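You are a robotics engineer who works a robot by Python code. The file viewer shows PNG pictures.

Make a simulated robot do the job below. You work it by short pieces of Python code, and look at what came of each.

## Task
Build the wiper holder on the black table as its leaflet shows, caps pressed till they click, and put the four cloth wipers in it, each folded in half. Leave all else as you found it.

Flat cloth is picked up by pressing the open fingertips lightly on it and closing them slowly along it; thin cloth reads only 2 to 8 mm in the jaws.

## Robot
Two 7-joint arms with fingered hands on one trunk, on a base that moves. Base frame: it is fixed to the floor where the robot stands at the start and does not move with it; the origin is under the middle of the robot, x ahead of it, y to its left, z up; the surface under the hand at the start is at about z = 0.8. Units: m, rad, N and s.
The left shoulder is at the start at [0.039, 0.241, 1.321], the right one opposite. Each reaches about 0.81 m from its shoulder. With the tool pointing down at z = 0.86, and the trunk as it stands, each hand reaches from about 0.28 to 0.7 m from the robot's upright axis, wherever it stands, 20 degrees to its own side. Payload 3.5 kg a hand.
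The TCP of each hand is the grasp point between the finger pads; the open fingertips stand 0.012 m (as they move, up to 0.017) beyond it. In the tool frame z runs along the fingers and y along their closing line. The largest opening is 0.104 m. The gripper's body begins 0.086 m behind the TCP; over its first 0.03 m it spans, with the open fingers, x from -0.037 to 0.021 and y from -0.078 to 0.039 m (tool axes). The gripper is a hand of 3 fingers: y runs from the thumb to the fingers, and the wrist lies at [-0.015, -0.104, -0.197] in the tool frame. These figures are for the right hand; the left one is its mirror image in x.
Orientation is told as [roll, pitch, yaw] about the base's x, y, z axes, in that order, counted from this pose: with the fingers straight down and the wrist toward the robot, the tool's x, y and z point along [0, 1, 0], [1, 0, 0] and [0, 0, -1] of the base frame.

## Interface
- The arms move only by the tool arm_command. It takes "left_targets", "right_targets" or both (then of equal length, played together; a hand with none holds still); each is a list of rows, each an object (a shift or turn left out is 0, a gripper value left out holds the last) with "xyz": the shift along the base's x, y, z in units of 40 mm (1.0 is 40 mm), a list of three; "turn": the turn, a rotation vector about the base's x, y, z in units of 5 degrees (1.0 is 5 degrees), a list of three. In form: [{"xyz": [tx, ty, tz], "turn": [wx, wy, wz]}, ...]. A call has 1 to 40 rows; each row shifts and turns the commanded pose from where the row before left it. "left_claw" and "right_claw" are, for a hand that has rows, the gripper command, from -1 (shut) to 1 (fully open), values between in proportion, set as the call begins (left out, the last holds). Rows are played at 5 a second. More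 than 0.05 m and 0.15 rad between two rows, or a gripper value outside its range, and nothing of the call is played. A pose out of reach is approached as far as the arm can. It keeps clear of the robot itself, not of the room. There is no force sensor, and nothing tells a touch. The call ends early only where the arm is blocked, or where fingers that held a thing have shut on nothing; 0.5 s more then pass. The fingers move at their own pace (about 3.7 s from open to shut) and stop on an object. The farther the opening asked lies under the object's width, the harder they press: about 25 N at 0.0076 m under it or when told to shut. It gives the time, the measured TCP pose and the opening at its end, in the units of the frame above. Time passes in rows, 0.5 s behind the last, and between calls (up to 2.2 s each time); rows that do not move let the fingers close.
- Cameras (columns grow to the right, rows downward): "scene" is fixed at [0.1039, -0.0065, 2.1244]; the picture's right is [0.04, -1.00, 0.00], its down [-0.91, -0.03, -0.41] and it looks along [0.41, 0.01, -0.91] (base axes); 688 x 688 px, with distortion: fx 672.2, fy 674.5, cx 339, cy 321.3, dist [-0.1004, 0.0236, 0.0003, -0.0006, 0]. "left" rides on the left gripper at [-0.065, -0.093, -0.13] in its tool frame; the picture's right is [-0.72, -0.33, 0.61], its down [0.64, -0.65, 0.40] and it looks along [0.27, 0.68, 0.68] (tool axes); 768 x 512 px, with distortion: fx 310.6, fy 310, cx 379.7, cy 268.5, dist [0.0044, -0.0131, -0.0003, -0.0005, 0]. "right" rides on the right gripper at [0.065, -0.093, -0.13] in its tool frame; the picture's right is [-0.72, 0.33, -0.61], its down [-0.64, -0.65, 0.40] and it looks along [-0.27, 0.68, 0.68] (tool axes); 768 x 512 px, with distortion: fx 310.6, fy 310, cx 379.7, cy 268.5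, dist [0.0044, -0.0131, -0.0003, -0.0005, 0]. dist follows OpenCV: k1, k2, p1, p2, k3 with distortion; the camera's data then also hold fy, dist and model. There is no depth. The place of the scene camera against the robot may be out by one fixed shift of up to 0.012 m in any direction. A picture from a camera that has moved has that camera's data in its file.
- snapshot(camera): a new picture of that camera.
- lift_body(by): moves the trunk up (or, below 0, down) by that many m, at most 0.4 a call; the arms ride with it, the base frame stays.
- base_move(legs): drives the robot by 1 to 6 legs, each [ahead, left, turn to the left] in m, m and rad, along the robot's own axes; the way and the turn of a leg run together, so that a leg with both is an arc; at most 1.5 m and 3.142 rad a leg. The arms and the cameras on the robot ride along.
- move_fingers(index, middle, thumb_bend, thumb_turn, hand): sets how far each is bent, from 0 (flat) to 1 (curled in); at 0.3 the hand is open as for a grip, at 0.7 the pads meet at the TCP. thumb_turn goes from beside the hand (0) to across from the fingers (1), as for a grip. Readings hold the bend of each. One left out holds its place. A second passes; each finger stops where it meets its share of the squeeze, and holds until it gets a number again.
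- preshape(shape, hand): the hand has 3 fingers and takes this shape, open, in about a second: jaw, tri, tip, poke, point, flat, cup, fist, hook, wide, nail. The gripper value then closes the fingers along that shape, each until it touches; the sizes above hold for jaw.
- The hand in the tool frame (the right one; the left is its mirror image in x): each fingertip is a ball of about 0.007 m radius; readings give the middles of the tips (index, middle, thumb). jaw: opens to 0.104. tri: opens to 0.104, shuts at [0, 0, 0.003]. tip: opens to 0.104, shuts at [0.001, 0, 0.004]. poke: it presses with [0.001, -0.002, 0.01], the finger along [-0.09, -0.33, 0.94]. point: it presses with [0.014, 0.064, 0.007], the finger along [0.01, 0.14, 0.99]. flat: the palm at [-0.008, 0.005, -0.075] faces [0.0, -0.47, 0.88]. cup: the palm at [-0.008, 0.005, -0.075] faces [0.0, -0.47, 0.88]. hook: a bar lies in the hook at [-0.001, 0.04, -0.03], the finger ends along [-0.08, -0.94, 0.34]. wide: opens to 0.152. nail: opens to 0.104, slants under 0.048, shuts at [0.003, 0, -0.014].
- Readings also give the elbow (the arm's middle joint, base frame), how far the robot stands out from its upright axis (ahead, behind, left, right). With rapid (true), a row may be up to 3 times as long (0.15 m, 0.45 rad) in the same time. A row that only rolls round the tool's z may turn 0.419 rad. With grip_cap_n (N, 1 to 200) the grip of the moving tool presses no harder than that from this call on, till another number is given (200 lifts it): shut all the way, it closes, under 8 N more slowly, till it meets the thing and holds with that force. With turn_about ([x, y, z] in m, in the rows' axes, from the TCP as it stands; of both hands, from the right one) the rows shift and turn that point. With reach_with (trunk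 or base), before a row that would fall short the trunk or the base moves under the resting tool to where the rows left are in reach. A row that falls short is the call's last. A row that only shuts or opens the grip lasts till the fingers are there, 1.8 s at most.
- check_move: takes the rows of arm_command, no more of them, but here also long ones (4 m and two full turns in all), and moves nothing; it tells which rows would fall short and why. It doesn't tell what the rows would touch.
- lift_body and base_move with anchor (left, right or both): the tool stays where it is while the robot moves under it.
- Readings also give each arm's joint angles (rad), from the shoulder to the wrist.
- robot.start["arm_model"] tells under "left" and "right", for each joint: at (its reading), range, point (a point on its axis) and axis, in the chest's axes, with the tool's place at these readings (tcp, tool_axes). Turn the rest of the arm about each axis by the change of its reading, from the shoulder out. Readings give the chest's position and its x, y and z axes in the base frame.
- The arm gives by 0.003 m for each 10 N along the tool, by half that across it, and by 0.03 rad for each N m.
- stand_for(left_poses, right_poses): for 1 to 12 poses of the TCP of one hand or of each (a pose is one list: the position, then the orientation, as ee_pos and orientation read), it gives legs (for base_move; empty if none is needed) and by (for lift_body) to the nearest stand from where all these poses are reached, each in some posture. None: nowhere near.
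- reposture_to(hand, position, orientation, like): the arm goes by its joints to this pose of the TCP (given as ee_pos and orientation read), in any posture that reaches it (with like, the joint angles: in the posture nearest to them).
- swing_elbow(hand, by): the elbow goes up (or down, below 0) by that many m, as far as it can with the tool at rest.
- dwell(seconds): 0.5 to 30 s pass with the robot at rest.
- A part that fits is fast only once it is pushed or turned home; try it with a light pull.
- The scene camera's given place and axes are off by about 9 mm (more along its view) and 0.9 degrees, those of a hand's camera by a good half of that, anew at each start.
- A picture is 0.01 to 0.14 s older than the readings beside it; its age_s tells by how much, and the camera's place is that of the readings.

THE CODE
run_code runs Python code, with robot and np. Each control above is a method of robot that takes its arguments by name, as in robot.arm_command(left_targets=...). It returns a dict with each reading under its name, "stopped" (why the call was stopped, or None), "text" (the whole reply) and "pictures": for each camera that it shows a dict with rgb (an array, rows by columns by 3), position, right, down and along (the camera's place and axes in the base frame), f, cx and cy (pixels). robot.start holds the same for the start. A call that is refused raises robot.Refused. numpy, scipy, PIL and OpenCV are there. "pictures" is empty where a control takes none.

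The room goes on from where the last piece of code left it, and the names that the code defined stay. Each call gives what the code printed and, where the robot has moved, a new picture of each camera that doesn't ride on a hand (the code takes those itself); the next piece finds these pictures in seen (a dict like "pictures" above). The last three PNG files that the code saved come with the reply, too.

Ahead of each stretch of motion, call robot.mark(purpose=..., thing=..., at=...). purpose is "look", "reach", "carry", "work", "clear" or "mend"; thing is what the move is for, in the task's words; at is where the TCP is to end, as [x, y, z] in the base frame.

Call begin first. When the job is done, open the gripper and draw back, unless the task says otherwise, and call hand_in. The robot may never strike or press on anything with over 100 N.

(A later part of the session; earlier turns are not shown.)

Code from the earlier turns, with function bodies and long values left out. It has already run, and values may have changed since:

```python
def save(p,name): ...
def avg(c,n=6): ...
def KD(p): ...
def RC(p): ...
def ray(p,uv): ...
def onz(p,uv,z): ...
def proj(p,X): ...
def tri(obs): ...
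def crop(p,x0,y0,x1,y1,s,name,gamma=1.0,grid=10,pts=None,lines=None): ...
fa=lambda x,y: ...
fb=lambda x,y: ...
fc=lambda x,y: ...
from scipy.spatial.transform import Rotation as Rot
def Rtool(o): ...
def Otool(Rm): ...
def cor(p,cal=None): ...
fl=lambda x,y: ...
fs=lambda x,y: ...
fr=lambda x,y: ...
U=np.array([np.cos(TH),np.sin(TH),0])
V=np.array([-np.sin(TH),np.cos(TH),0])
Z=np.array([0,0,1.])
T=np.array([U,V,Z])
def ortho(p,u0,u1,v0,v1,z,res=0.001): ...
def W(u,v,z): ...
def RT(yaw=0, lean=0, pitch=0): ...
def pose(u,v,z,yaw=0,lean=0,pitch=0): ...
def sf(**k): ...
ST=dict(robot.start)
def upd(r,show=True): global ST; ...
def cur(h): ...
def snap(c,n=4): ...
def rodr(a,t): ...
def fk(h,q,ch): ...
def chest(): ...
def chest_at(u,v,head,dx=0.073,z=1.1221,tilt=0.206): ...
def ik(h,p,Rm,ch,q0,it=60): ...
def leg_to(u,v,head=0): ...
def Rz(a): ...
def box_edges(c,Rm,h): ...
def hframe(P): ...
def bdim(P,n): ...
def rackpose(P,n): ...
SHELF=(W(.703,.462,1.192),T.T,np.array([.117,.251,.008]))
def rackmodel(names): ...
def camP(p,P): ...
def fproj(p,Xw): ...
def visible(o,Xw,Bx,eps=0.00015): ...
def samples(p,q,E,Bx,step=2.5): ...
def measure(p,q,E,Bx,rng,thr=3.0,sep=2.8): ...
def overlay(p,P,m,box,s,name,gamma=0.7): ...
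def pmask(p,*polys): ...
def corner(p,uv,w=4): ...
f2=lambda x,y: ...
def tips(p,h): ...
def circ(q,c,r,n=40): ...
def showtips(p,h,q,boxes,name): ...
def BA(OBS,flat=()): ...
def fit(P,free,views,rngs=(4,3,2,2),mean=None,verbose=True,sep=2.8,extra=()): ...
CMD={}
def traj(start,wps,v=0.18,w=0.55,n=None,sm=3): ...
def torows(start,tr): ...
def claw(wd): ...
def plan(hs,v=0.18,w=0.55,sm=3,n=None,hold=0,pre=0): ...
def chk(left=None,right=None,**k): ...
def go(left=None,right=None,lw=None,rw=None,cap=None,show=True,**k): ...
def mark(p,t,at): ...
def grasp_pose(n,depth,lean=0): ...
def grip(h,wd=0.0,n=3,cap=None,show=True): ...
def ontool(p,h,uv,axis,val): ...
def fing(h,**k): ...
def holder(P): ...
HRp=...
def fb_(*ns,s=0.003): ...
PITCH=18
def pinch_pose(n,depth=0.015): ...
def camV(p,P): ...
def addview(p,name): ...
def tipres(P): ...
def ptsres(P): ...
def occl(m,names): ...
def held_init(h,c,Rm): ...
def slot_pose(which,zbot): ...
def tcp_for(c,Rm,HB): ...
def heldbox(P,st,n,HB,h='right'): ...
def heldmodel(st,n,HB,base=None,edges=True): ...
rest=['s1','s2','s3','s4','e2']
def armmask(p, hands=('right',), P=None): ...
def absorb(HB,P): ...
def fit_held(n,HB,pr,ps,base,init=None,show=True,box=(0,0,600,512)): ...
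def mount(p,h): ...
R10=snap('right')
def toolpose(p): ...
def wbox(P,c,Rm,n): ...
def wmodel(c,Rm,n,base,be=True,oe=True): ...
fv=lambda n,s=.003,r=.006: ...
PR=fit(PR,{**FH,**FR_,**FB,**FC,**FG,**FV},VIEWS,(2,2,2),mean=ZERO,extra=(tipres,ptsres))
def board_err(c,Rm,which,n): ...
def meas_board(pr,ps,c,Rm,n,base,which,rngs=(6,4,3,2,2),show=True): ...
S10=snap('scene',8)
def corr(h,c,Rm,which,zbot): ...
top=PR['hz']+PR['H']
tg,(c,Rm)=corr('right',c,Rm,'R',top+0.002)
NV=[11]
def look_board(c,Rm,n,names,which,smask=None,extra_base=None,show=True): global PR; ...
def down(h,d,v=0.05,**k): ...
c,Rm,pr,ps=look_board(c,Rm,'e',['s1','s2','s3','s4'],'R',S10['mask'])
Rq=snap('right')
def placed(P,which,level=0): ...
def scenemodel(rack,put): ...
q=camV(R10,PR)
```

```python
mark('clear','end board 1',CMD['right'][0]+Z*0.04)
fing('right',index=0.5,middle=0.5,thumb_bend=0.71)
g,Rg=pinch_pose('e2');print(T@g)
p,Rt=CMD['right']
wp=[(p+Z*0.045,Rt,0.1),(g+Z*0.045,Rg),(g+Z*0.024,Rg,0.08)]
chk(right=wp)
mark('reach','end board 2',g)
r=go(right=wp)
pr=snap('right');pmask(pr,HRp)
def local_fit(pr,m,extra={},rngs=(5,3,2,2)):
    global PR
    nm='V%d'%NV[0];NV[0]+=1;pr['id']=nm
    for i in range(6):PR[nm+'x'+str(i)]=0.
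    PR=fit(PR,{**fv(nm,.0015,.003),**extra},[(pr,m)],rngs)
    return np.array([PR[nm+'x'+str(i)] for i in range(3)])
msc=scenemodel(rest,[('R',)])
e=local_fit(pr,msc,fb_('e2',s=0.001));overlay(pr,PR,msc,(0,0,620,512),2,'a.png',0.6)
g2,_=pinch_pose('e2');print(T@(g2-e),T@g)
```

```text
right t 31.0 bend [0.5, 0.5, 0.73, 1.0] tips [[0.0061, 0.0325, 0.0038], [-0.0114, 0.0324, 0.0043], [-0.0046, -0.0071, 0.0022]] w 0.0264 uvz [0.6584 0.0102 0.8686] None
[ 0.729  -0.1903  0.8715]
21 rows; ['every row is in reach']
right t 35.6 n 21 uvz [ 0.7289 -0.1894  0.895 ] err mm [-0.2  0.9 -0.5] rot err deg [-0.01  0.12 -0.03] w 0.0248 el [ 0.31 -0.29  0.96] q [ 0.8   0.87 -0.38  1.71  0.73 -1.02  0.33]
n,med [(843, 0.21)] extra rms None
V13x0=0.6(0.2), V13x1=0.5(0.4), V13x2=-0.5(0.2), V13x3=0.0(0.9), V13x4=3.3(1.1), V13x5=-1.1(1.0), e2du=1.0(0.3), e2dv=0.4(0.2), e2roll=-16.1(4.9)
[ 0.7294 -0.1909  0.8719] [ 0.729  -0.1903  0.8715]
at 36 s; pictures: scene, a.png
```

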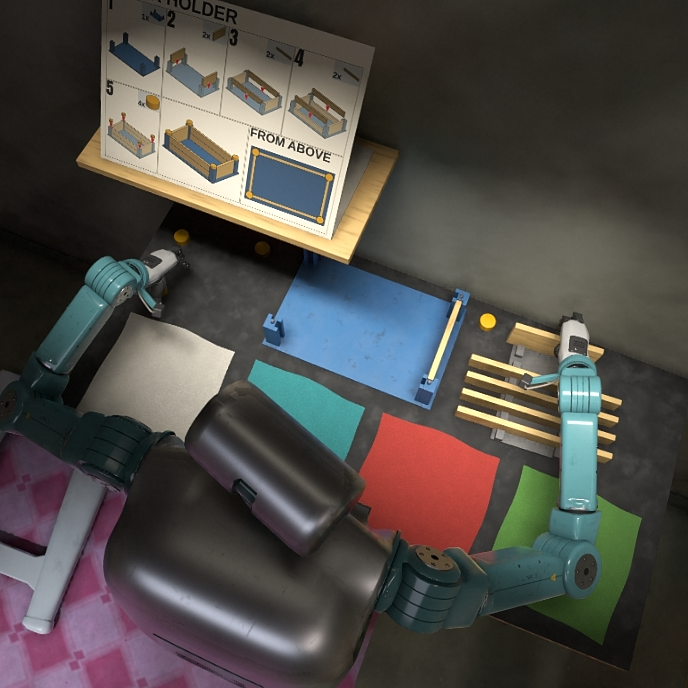

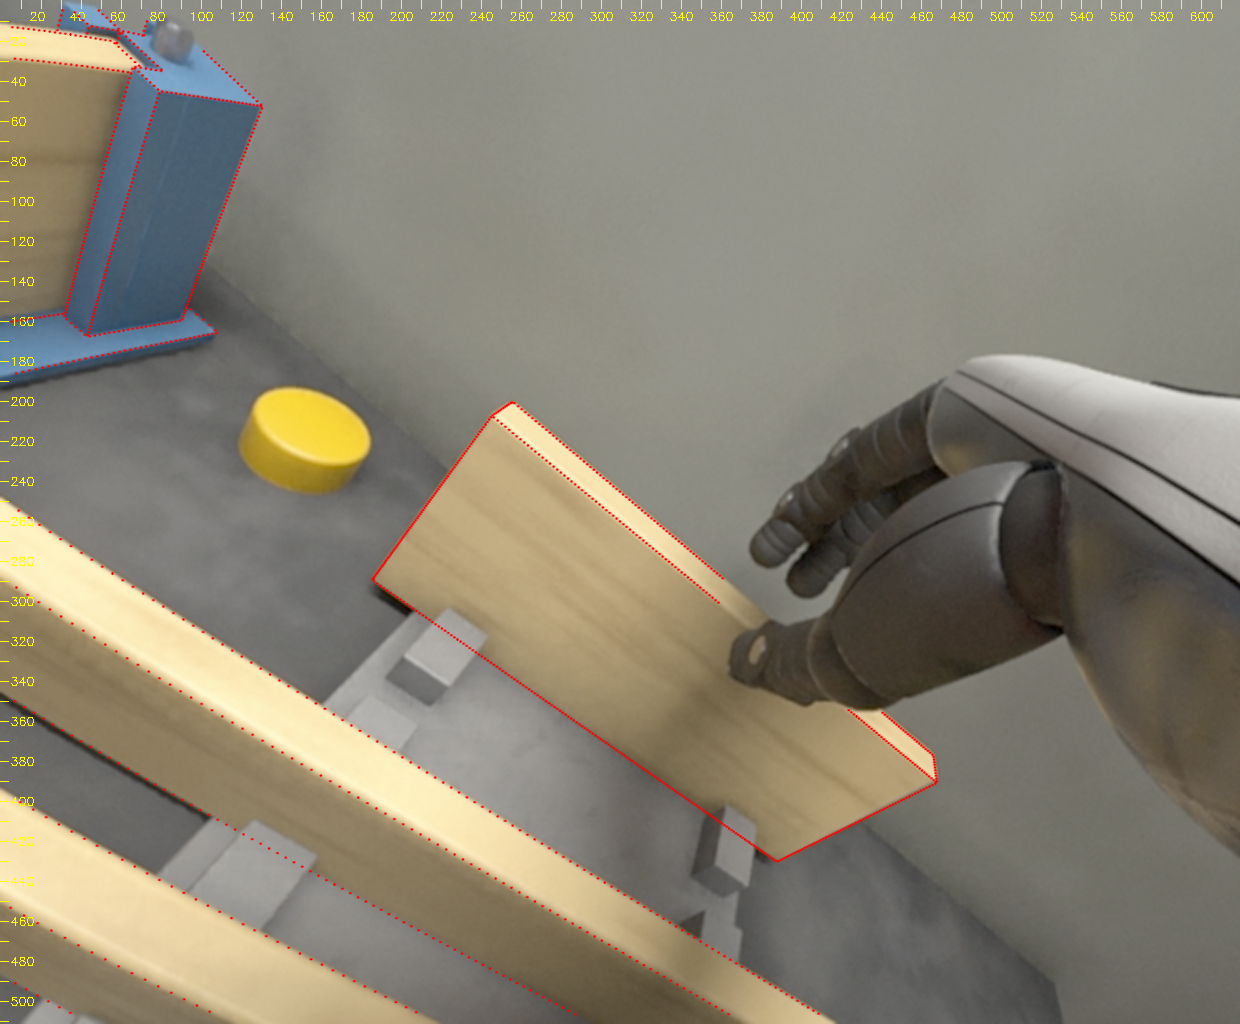

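```python
print(ST['right_fingertips'],ST['right_bend'])
g=g2-e
r=go(right=[(g,Rg)],v=0.05)
assert abs((cur('right')[0]-g)[2])<0.002
fing('right',index=0.60,middle=0.60,thumb_bend=0.79)
c,_,_=rackpose(PR,'e2');HB=held_init('right',c,T.T@Rz(PR['ryaw']))
p1,R1_=tcp_for(*slot_pose('L',top+0.018),HB)
mark('carry','end board 2',p1)
r=go(right=[(g+Z*0.03,Rg,0.07),(g+Z*0.102-U*0.03,Rg,0.14)]);print(ST['right_fingertips'],ST['right_bend'])
rest=['s1','s2','s3','s4'];msc=scenemodel(rest,[('R',)])
pr=snap('right');pmask(pr,HRp);ps=snap('scene')
HB=fit_held('e',HB,pr,ps,msc);print(HB)
```

```text
[[0.0061, 0.0325, 0.0038], [-0.011, 0.033, 0.0046], [-0.0048, -0.0051, 0.0026]] [0.5, 0.5, 0.74, 1.0]
right t 36.9 n 5 uvz [ 0.7289 -0.1899  0.8717] err mm [-0.4  1.  -0.2] rot err deg [ 0.01 -0.11  0.09] w 0.0248 el [ 0.31 -0.29  0.96] q [ 0.76  0.85 -0.38  1.69  0.7  -0.96  0.32]
right t 38.0 bend [0.55, 0.55, 0.77, 1.0] tips [[0.0069, 0.0244, 0.005], [-0.0106, 0.0254, 0.0057], [0.0024, 0.0055, -0.0031]] w 0.0069 uvz [ 0.7292 -0.1899  0.8715] None
right t 39.8 n 7 uvz [ 0.6988 -0.1901  0.9737] err mm [-0.6  0.8 -0.2] rot err deg [-0.    0.01  0.09] w 0.0073 el [ 0.31 -0.31  0.99] q [ 0.88  0.96 -0.31  1.87  0.84 -1.22  0.38]
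[[0.0063, 0.0233, 0.0049], [-0.0123, 0.0253, 0.0062], [0.0009, 0.0049, -0.0027]] [0.56, 0.55, 0.78, 1.0]
n,med [(314, 0.25)] extra rms None
B0=-4.5(0.5), B1=-1.2(0.1), B2=1.0(0.3), B3=-1.2(3.7), B4=37.8(7.0), B5=43.7(5.7)
n,med [(312, 0.18), (46, 0.11)] extra rms None
B0=-3.8(0.2), B1=-1.1(0.1), B2=0.7(0.2), B3=-5.7(2.5), B4=53.9(4.6), B5=39.4(3.4)
(array([-0.0004,  0.0055,  0.027 ]), array([[ 0.0357,  0.9993,  0.0066],
       [ 0.9317, -0.0356,  0.3614],
       [ 0.3614, -0.0068, -0.9324]]))
at 40 s; pictures: scene, a.png, b.png
```

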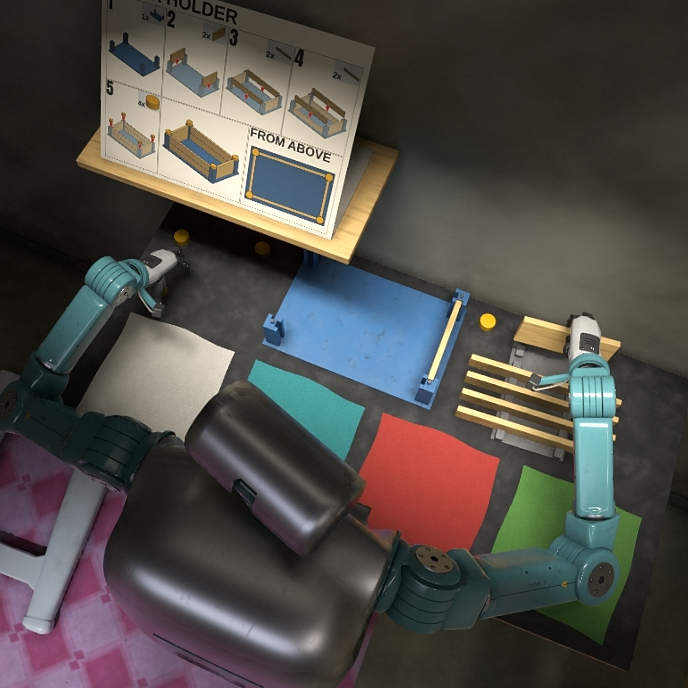

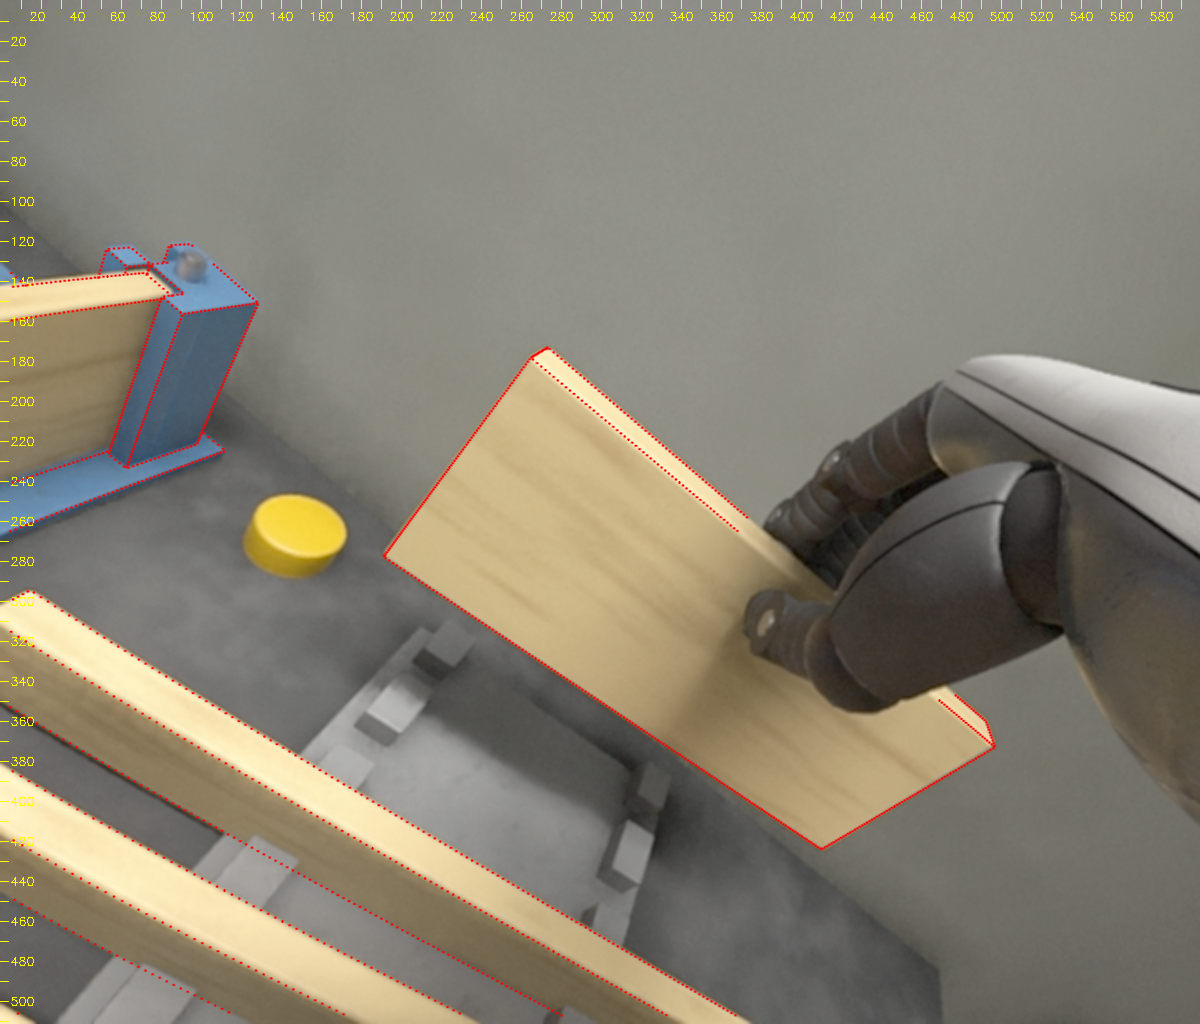

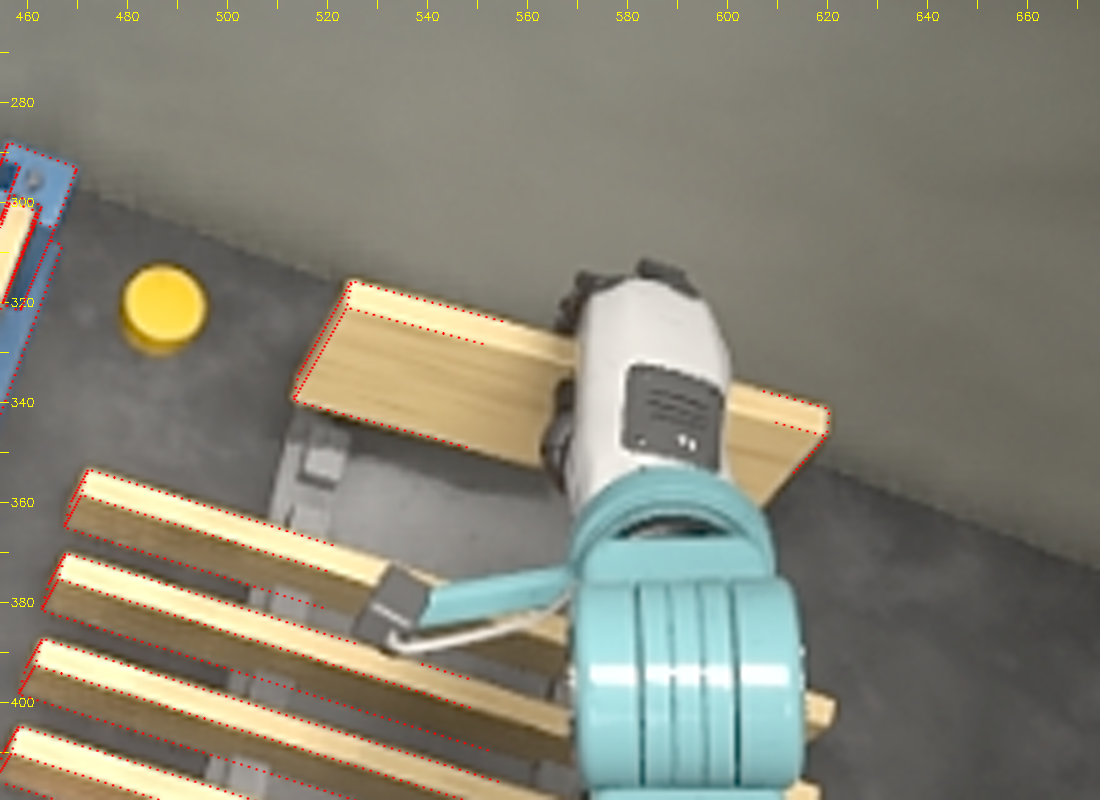

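```python
SH_LO=np.array([.578,.205,1.176]);SH_HI=np.array([.83,.715,1.5]);WALL=0.805
def boxdist(x): 
    y=T@x;return np.linalg.norm(np.maximum(0,np.maximum(SH_LO-y,y-SH_HI)))
def clear(h,wp,**k):
    st,tr,a=plan({h:wp},**k);q=ST[h+'_joint angles'];ch=chest();sx=1 if h=='right' else -1;ds=[];dw=[];es=[];qq=[]
    for p,Rt in tr[h]:
        q,e,pts=ik(h,p,Rt,ch,q);f=lambda x,y,z:p+Rt@[sx*x,y,z]
        sph=[(pts[5],.058),(f(-.015,-.06,-.14),.045),(f(-.008,.01,-.09),.032),(f(0,.035,-.03),.016),(f(.065,-.093,-.13),.025)]+[(pts[5]*(1-t)+pts[3]*t,.045) for t in(.25,.5,.75,1)]
        ds.append(min(boxdist(c)-r for c,r in sph));dw.append(min(WALL-(T@c)[0]-r for c,r in sph));es.append(e);qq.append(q)
    print(h,'shelf clearance',round(min(ds),3),'at',int(np.argmin(ds)),'wall',round(min(dw),3),'ik',round(max(es),4),'wrist end',T@pts[5],'q',np.round(q,2))
p1,R1_=tcp_for(*slot_pose('L',top+0.005),HB);print(T@p1)
pm,Rm_=tcp_for(*slot_pose('L',top+0.02),HB)
mid=(W(.655,.10,pm[2]+0.004),Rot.from_rotvec(Z*np.radians(-20)).as_matrix()@Rm_)
wp=[mid,(pm-V*0.05-Z*0.002,Rm_),(p1+Z*0.008,R1_,0.12),(p1,R1_,0.04)]
clear('right',wp);chk(right=wp)
clear('right',wp+[(p1-Z*0.087,R1_)]);chk(right=wp+[(p1-Z*0.087,R1_)])
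```

```text
[0.6539 0.3405 0.9551]
right shelf clearance 0.022 at 19 wall 0.067 ik 0.0 wrist end [0.6642 0.1713 1.1012] q [ 1.39 -0.14 -0.81  0.97  1.43 -1.16 -0.76]
21 rows; ['every row is in reach']
right shelf clearance 0.025 at 17 wall 0.067 ik 0.0 wrist end [0.6642 0.1713 1.0142] q [ 1.25 -0.15 -0.83  0.88  1.42 -1.07 -0.94]
23 rows; ['every row is in reach']
at 40 s; pictures: scene
```

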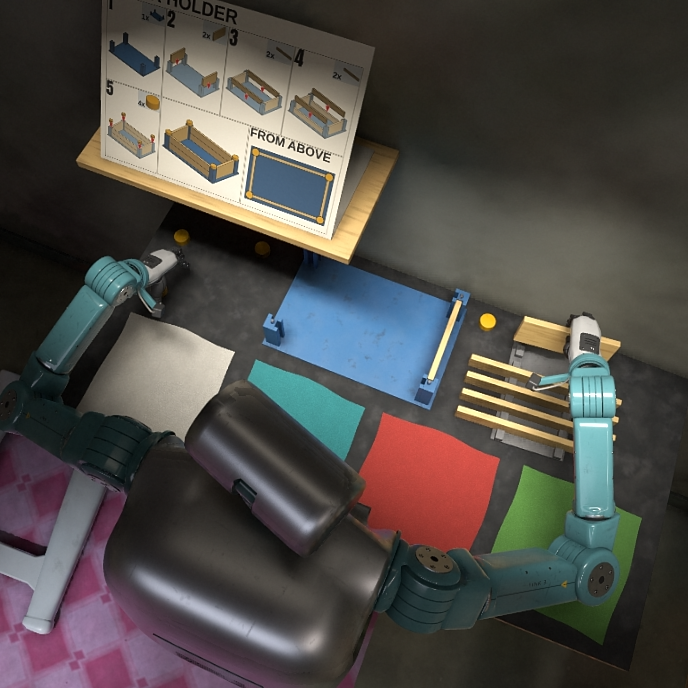

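```python
mark('carry','end board 2',p1)
r=go(right=wp);print(ST['right_fingertips'])
c,Rm,_=heldbox(PR,ST,'e',HB)
c,Rm,pr,ps=look_board(c,Rm,'e',None,'L',extra_base=msc)
```

```text
right t 44.5 n 21 uvz [0.6538 0.3418 0.9548] err mm [-0.1  1.3 -0.3] rot err deg [ 0.01 -0.11  0.21] w 0.0073 el [ 0.47 -0.02  1.04] q [ 1.46 -0.09 -0.98  0.96  1.61 -1.06 -0.77]
[[0.0063, 0.0233, 0.0049], [-0.0123, 0.0253, 0.0062], [-0.0012, 0.0053, -0.0033]]
n,med [(473, 0.21)] extra rms None
V14x0=0.7(0.4), V14x1=0.3(0.5), V14x2=-0.2(0.3), V14x3=1.6(1.8), V14x4=1.2(1.3), V14x5=-5.7(1.3)
bottom ends [across, along, above top] mm [array([ 0.13, -0.57,  3.32]), array([ 0.28, -0.57,  4.71])] rot deg (about across, along, z) [-0.44  0.65  0.04]
n,med [(310, 0.23), (55, 0.07)] extra rms None
B0=-1.1(0.2), B1=-0.5(0.1), B2=-0.4(0.2), B3=-3.6(2.2), B4=12.4(4.5), B5=3.0(2.2)
bottom ends [across, along, above top] mm [array([-0.85, -0.59,  3.72]), array([ 0.38, -0.58,  4.72])] rot deg (about across, along, z) [-0.32  0.71  0.38]
at 44 s; pictures: scene, a.png, b.png
```

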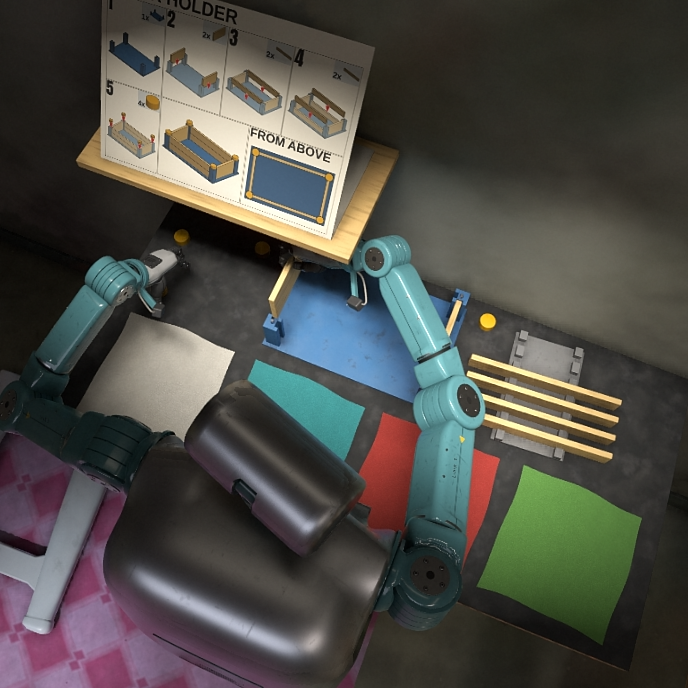

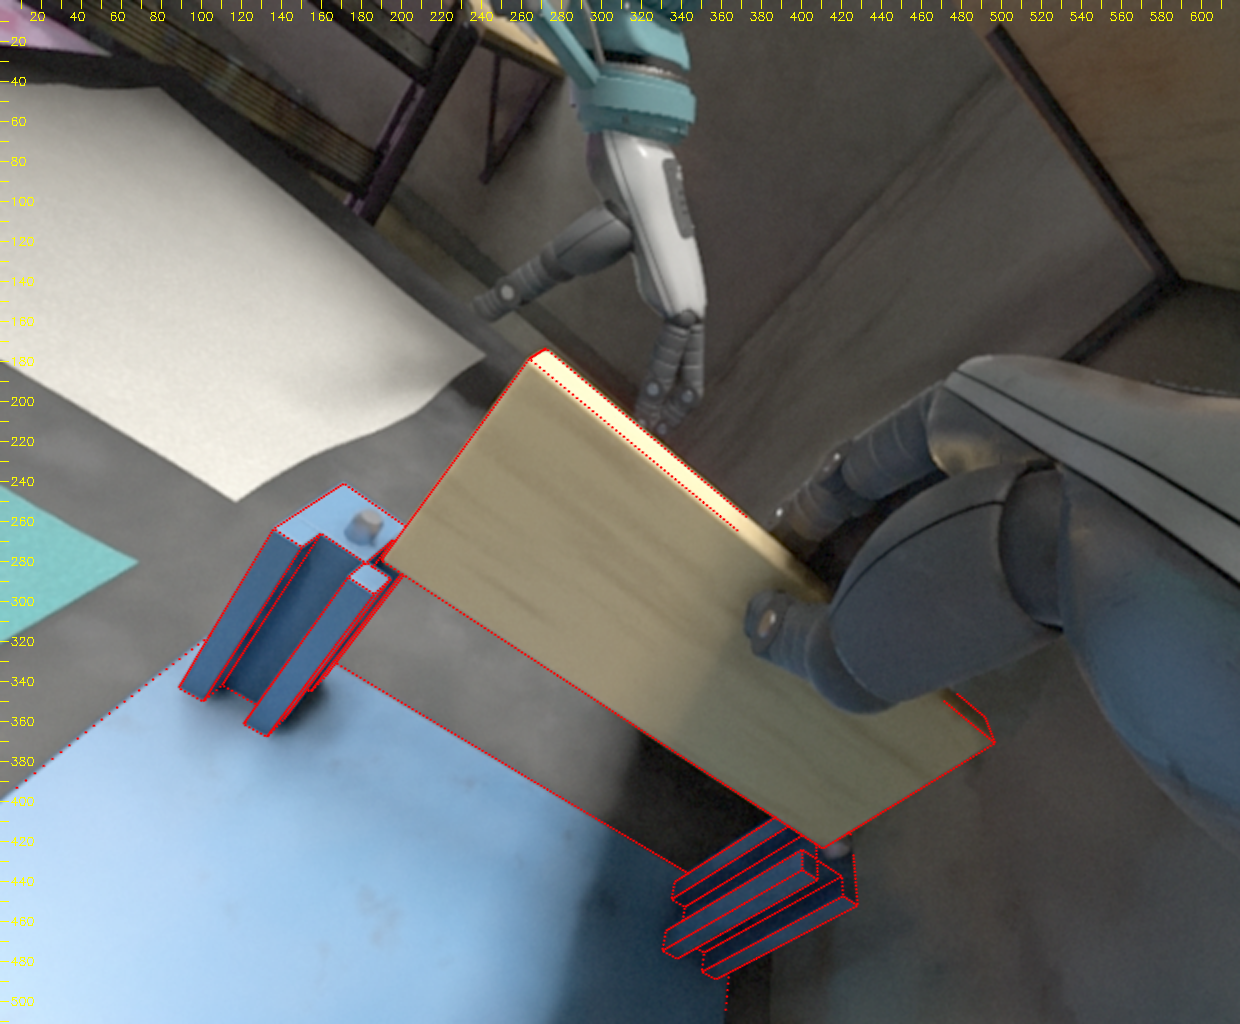

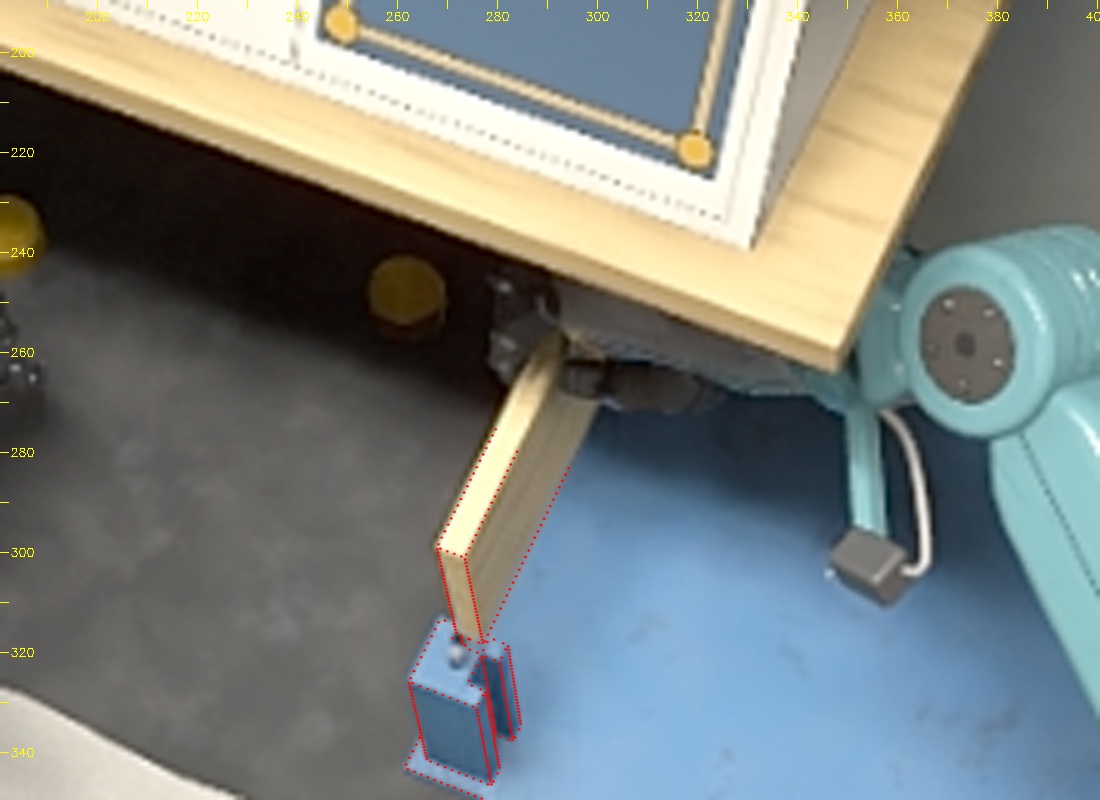

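```python
tg,(c,Rm)=corr('right',c,Rm,'L',top+0.002)
tg=(tg[0]-V*0.0002,tg[1])
mark('carry','end board 2',tg[0]-Z*0.083)
r=go(right=[(tg[0],tg[1],0.01),(tg[0]-Z*0.008,tg[1],0.02)],sm=2);c=c-Z*0.008;print(ST['right_fingertips'])
c,Rm,pr,ps=look_board(c,Rm,'e',None,'L',extra_base=msc)
```

```text
right t 45.7 n 5 uvz [0.6534 0.3405 0.9444] err mm [-0.2  0.7 -0.3] rot err deg [ 0.12  0.02 -0.02] w 0.0073 el [ 0.47 -0.03  1.05] q [ 1.5  -0.03 -1.14  0.98  1.77 -0.95 -0.78]
[[0.0063, 0.0233, 0.0049], [-0.0123, 0.0253, 0.0062], [-0.0012, 0.0053, -0.0033]]
n,med [(470, 0.2)] extra rms None
V15x0=1.2(0.4), V15x1=0.2(0.5), V15x2=-1.1(0.3), V15x3=-0.1(1.8), V15x4=1.3(1.2), V15x5=0.1(1.4)
bottom ends [across, along, above top] mm [array([ 0.87,  0.3 , -7.11]), array([-0.13,  0.3 , -6.82])] rot deg (about across, along, z) [-0.09 -0.12 -0.31]
n,med [(301, 0.24), (59, 0.07)] extra rms None
B0=-0.3(0.2), B1=0.2(0.1), B2=-0.6(0.2), B3=1.2(2.4), B4=-1.0(4.5), B5=3.4(2.3)
bottom ends [across, along, above top] mm [array([-0.61,  0.28, -6.54]), array([ 0.01,  0.28, -6.76])] rot deg (about across, along, z) [ 0.07 -0.06  0.2 ]
at 46 s; pictures: scene, a.png, b.png
```

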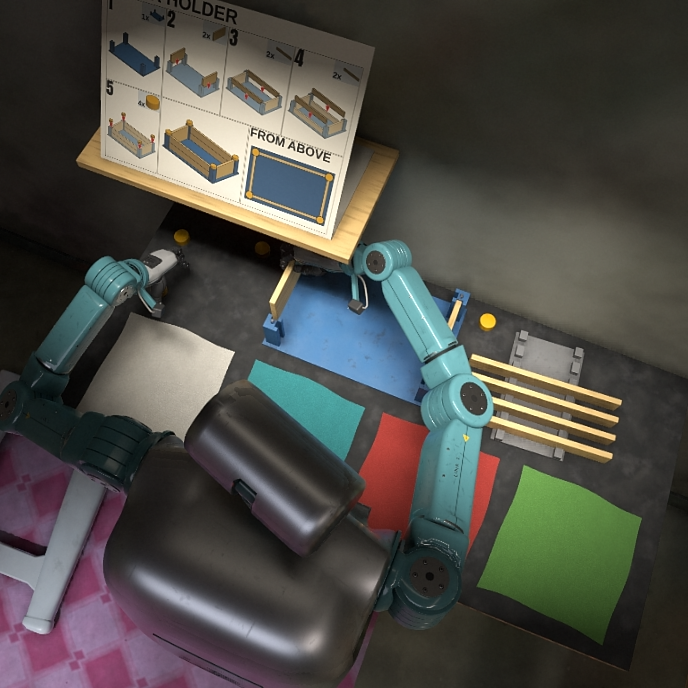

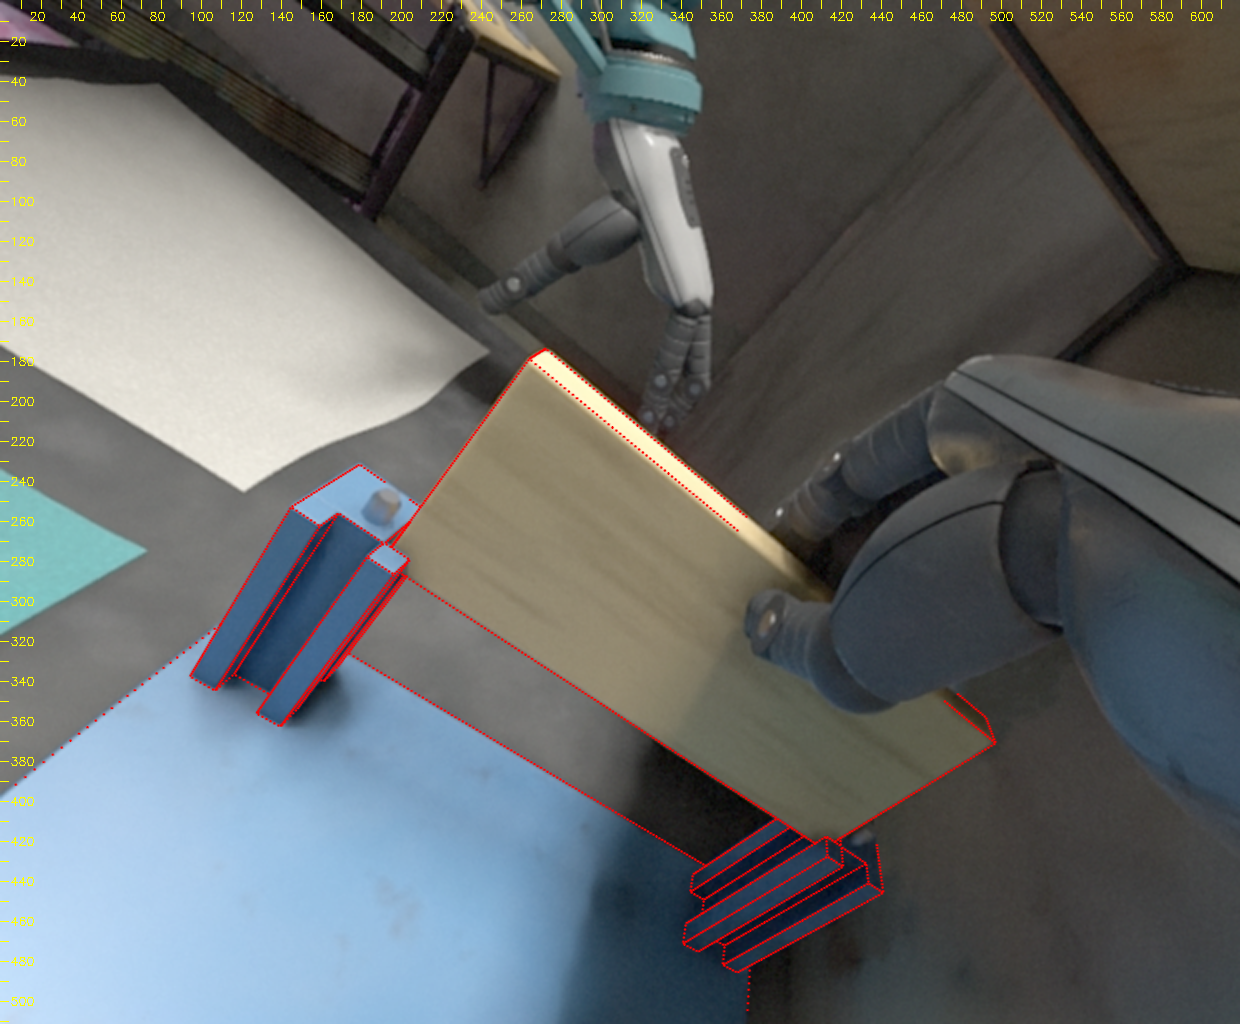

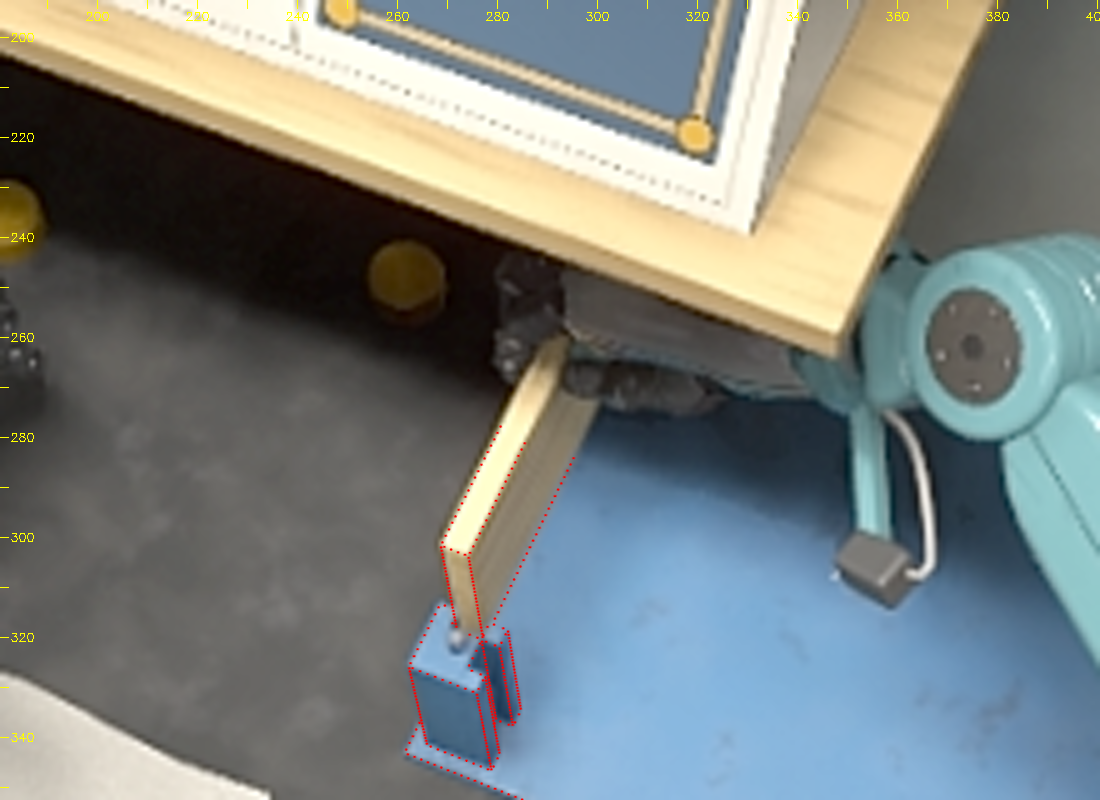

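```python
e=down('right',0.0745,0.06);print(ST['right_fingertips'])
assert abs(e)<0.002
put=[('R',),('L',)];msc=scenemodel(rest,put)
pr=snap('right');pmask(pr,HRp);overlay(pr,PR,msc,(0,0,620,512),2,'b.png',0.6)
mark('clear','end board 2',CMD['right'][0]+Z*0.04)
fing('right',index=0.5,middle=0.5,thumb_bend=0.71)
g,Rg=pinch_pose('s1');print(T@g)
p,Rt=CMD['right']
wp=[(p+Z*0.048,Rt,0.1),(W(.575,-.10,.925),RT(22,0,PITCH)),(g+Z*0.06,Rg),(g+Z*0.024,Rg,0.1)]
clear('right',wp);chk(right=wp+[(g,Rg)])
```

```text
right t 48.0 n 9 uvz [0.6534 0.3406 0.8706] err mm [-0.2  0.8  0.4] rot err deg [ 0.12 -0.09  0.05] w 0.0073 el [ 0.47 -0.03  1.03] q [ 1.47 -0.03 -1.36  0.89  2.   -0.8  -0.99]
[[0.0063, 0.0233, 0.0049], [-0.0123, 0.0253, 0.0062], [-0.0012, 0.0053, -0.0033]]
right t 49.0 bend [0.5, 0.5, 0.72, 1.0] tips [[0.0064, 0.0338, 0.0038], [-0.0122, 0.0332, 0.0036], [-0.006, -0.0064, 0.0018]] w 0.0267 uvz [0.6535 0.3409 0.8704] None
[ 0.5396 -0.2043  0.831 ]
right shelf clearance 0.073 at 3 wall 0.083 ik 0.0001 wrist end [ 0.3808 -0.2307  1.0104] q [ 1.6   1.72 -1.85  2.33  0.29 -0.58  1.25]
23 rows; ['every row is in reach']
at 49 s; pictures: scene, b.png
```

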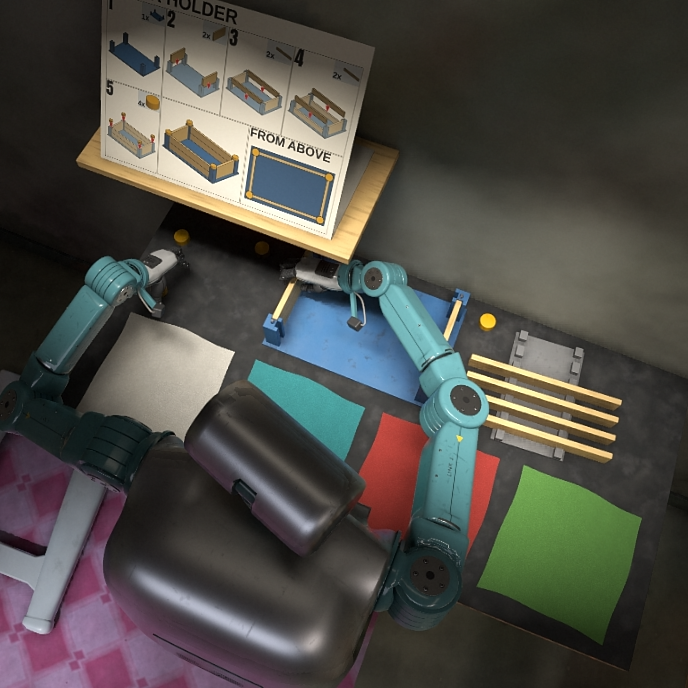

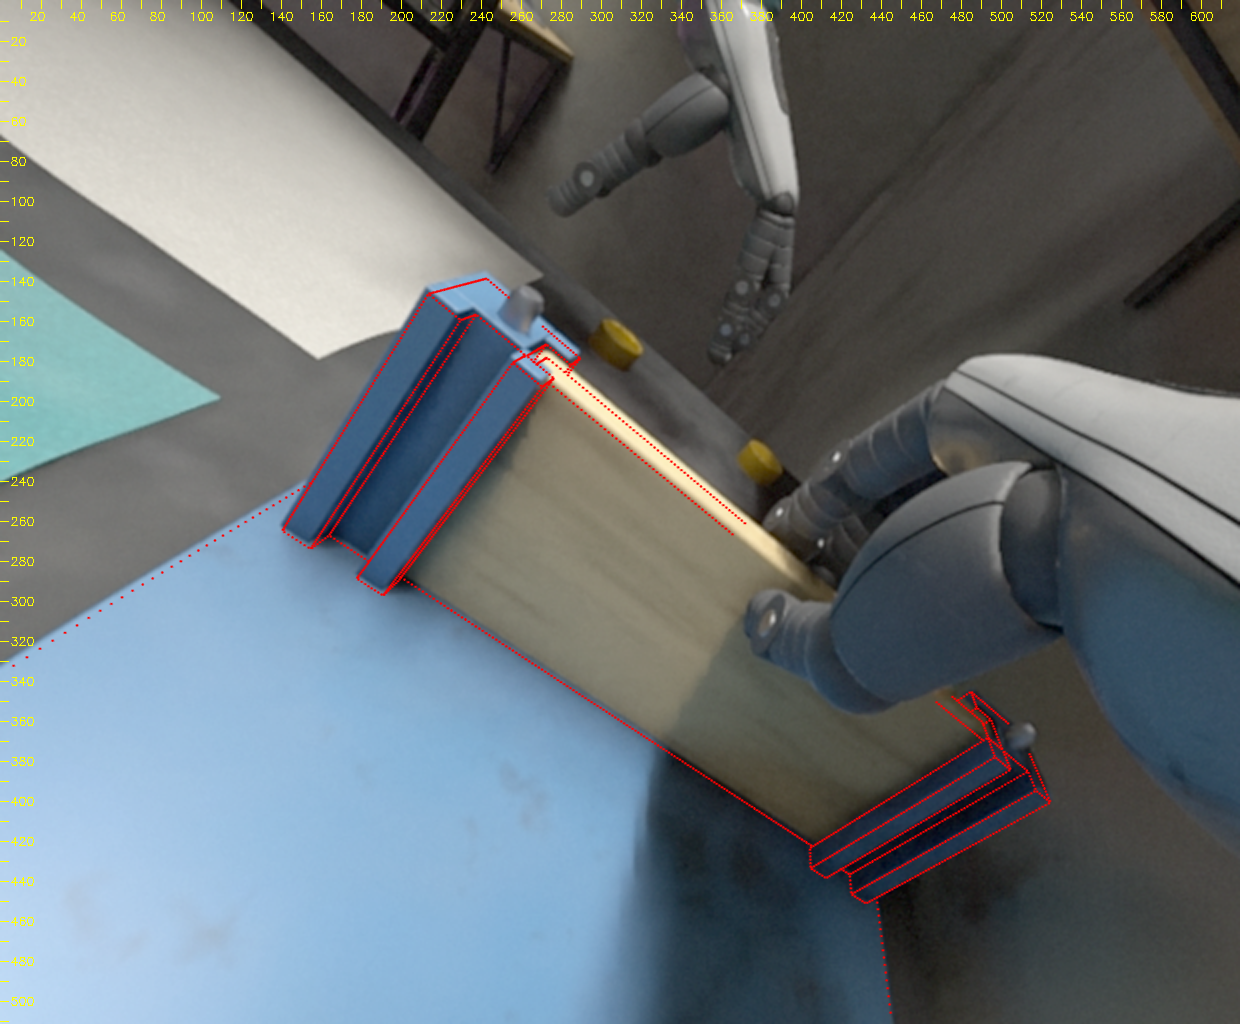

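```python
wp=[(p+Z*0.055,Rt,0.1),(W(.59,-.08,.94),RT(24,0,PITCH)),(g+Z*0.065,Rg),(g+Z*0.024,Rg,0.1)]
mark('reach','long slat 1',g)
r=go(right=wp);print(ST['right_fingertips'],ST['right_bend'])
pr=snap('right');pmask(pr,HRp)
e=local_fit(pr,msc,fb_('s1',s=0.0005));overlay(pr,PR,msc,(0,0,620,512),2,'a.png',0.6)
g2,_=pinch_pose('s1');print(T@(g2-e),T@g)
```

```text
right t 54.0 n 23 uvz [ 0.5389 -0.2035  0.8541] err mm [-0.7  0.8 -0.9] rot err deg [ 0.26  0.2  -0.05] w 0.0254 el [ 0.16 -0.37  1.11] q [ 1.57  1.72 -1.82  2.33  0.28 -0.58  1.26]
[[0.0064, 0.0338, 0.0038], [-0.0122, 0.0332, 0.0036], [-0.0064, -0.0043, 0.0021]] [0.5, 0.5, 0.73, 1.0]
n,med [(1175, 0.37)] extra rms None
V16x0=-0.2(0.2), V16x1=0.5(0.4), V16x2=-0.5(0.3), V16x3=-0.3(0.9), V16x4=-0.2(1.0), V16x5=-0.8(0.9), s1du=0.2(0.2), s1dv=-0.2(0.1), s1roll=-17.5(8.3)
[ 0.5398 -0.2046  0.8316] [ 0.5396 -0.2043  0.831 ]
at 54 s; pictures: scene, a.png
```

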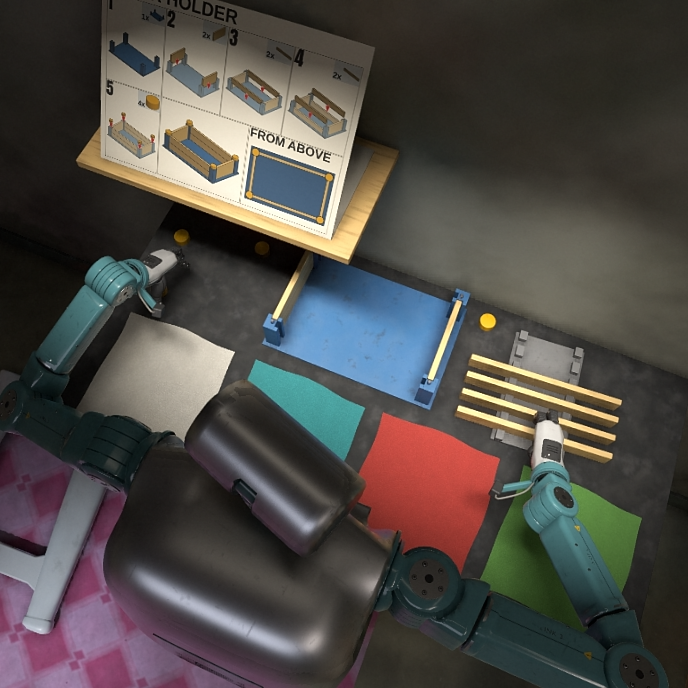

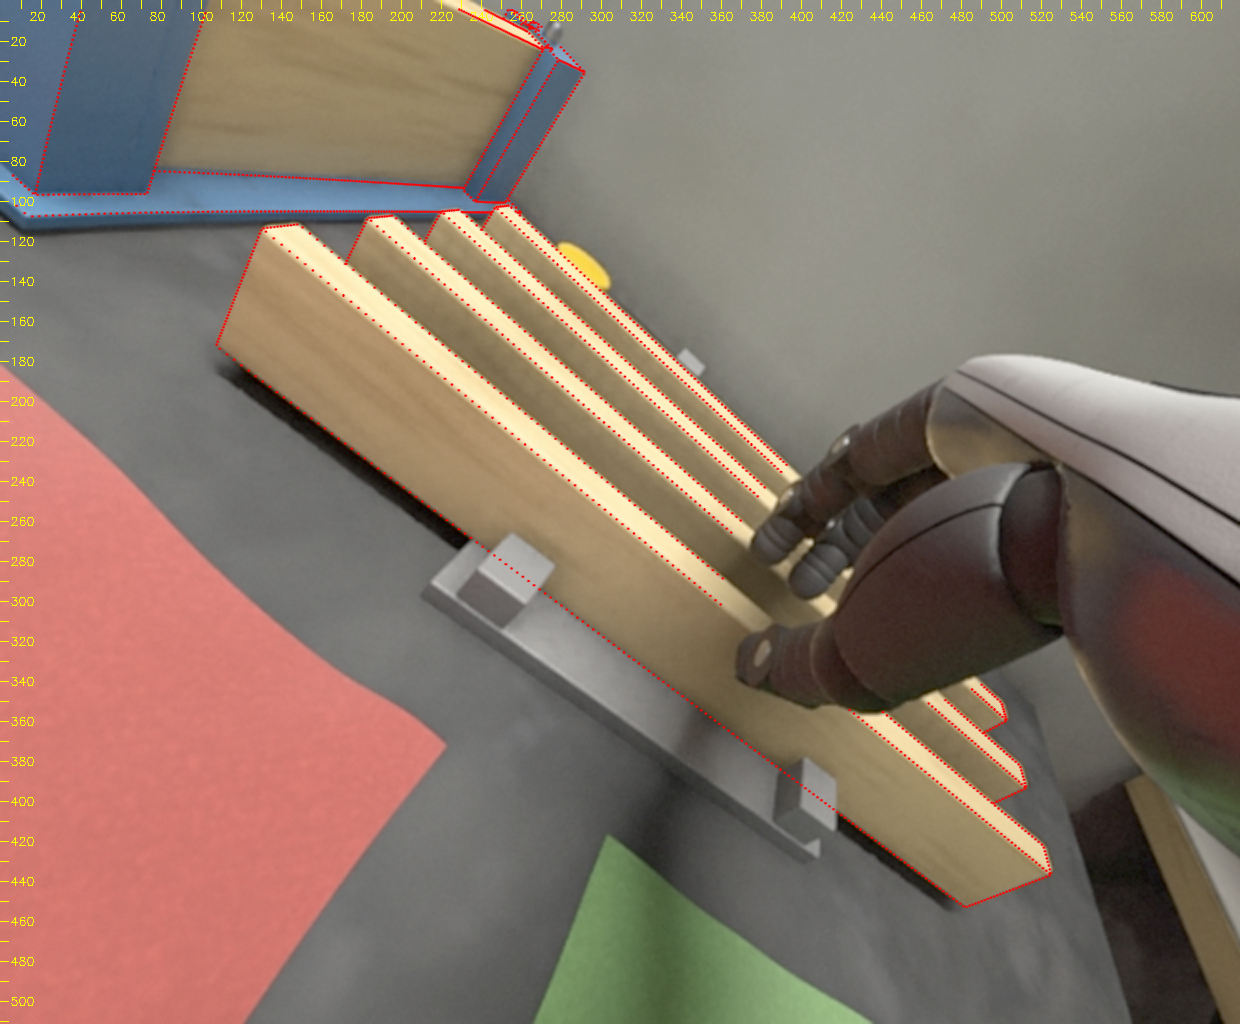

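```python
def pick_slat(n,g,Rg,label,which):
    global HB,rest,msc
    mark('reach',label,g)
    go(right=[(g,Rg)],v=0.05)
    assert abs((cur('right')[0]-g)[2])<0.002
    fing('right',index=0.60,middle=0.60,thumb_bend=0.79)
    c,_,_=rackpose(PR,n);HB=held_init('right',c,T.T@Rz(PR['ryaw']))
    p1,R1_=tcp_for(*slot_pose(which,top+0.005),HB)
    mark('carry',label,p1)
    go(right=[(g+Z*0.03,Rg,0.07),(g+Z*0.108,Rg,0.14)]);print(ST['right_fingertips'],ST['right_bend'])
    rest=[x for x in rest if x!=n];msc=scenemodel(rest,put)
    pr=snap('right');pmask(pr,HRp);ps=snap('scene')
    HB=fit_held('s',HB,pr,ps,msc);print(HB)
pick_slat('s1',g2-e+V*0.001,Rg,'long slat 1','F')
```

```text
right t 55.3 n 5 uvz [ 0.5397 -0.2024  0.831 ] err mm [-0.1  1.2 -0.6] rot err deg [0.26 0.2  0.06] w 0.0254 el [ 0.17 -0.37  1.11] q [ 1.55  1.67 -1.89  2.3   0.13 -0.56  1.4 ]
right t 56.4 bend [0.54, 0.55, 0.77, 1.0] tips [[0.0063, 0.0263, 0.0057], [-0.0095, 0.0263, 0.0056], [0.0022, 0.0067, -0.0033]] w 0.0069 uvz [ 0.5398 -0.2027  0.8315] None
right t 58.2 n 7 uvz [ 0.5386 -0.2022  0.9394] err mm [-1.2  1.4 -0.2] rot err deg [0.25 0.31 0.06] w 0.0069 el [ 0.14 -0.37  1.12] q [ 1.68  1.79 -1.6   2.41  0.81 -0.72  0.89]
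[[0.0063, 0.0251, 0.0063], [-0.011, 0.0264, 0.007], [0.0002, 0.0063, -0.0017]] [0.54, 0.54, 0.76, 1.0]
n,med [(398, 0.16)] extra rms None
B0=0.7(0.5), B1=-0.5(0.9), B2=0.4(0.3), B3=6.5(4.1), B4=15.5(12.1), B5=35.3(7.1)
n,med [(398, 0.17), (129, 0.18)] extra rms None
B0=0.5(0.2), B1=-0.6(0.4), B2=0.5(0.2), B3=7.2(1.8), B4=10.3(8.8), B5=36.0(2.7)
(array([-0.0012,  0.0144,  0.0092]), array([[ 0.0335,  0.9994, -0.0041],
       [ 0.948 , -0.0305,  0.3168],
       [ 0.3165, -0.0146, -0.9485]]))
at 58 s; pictures: scene, a.png, b.png
```

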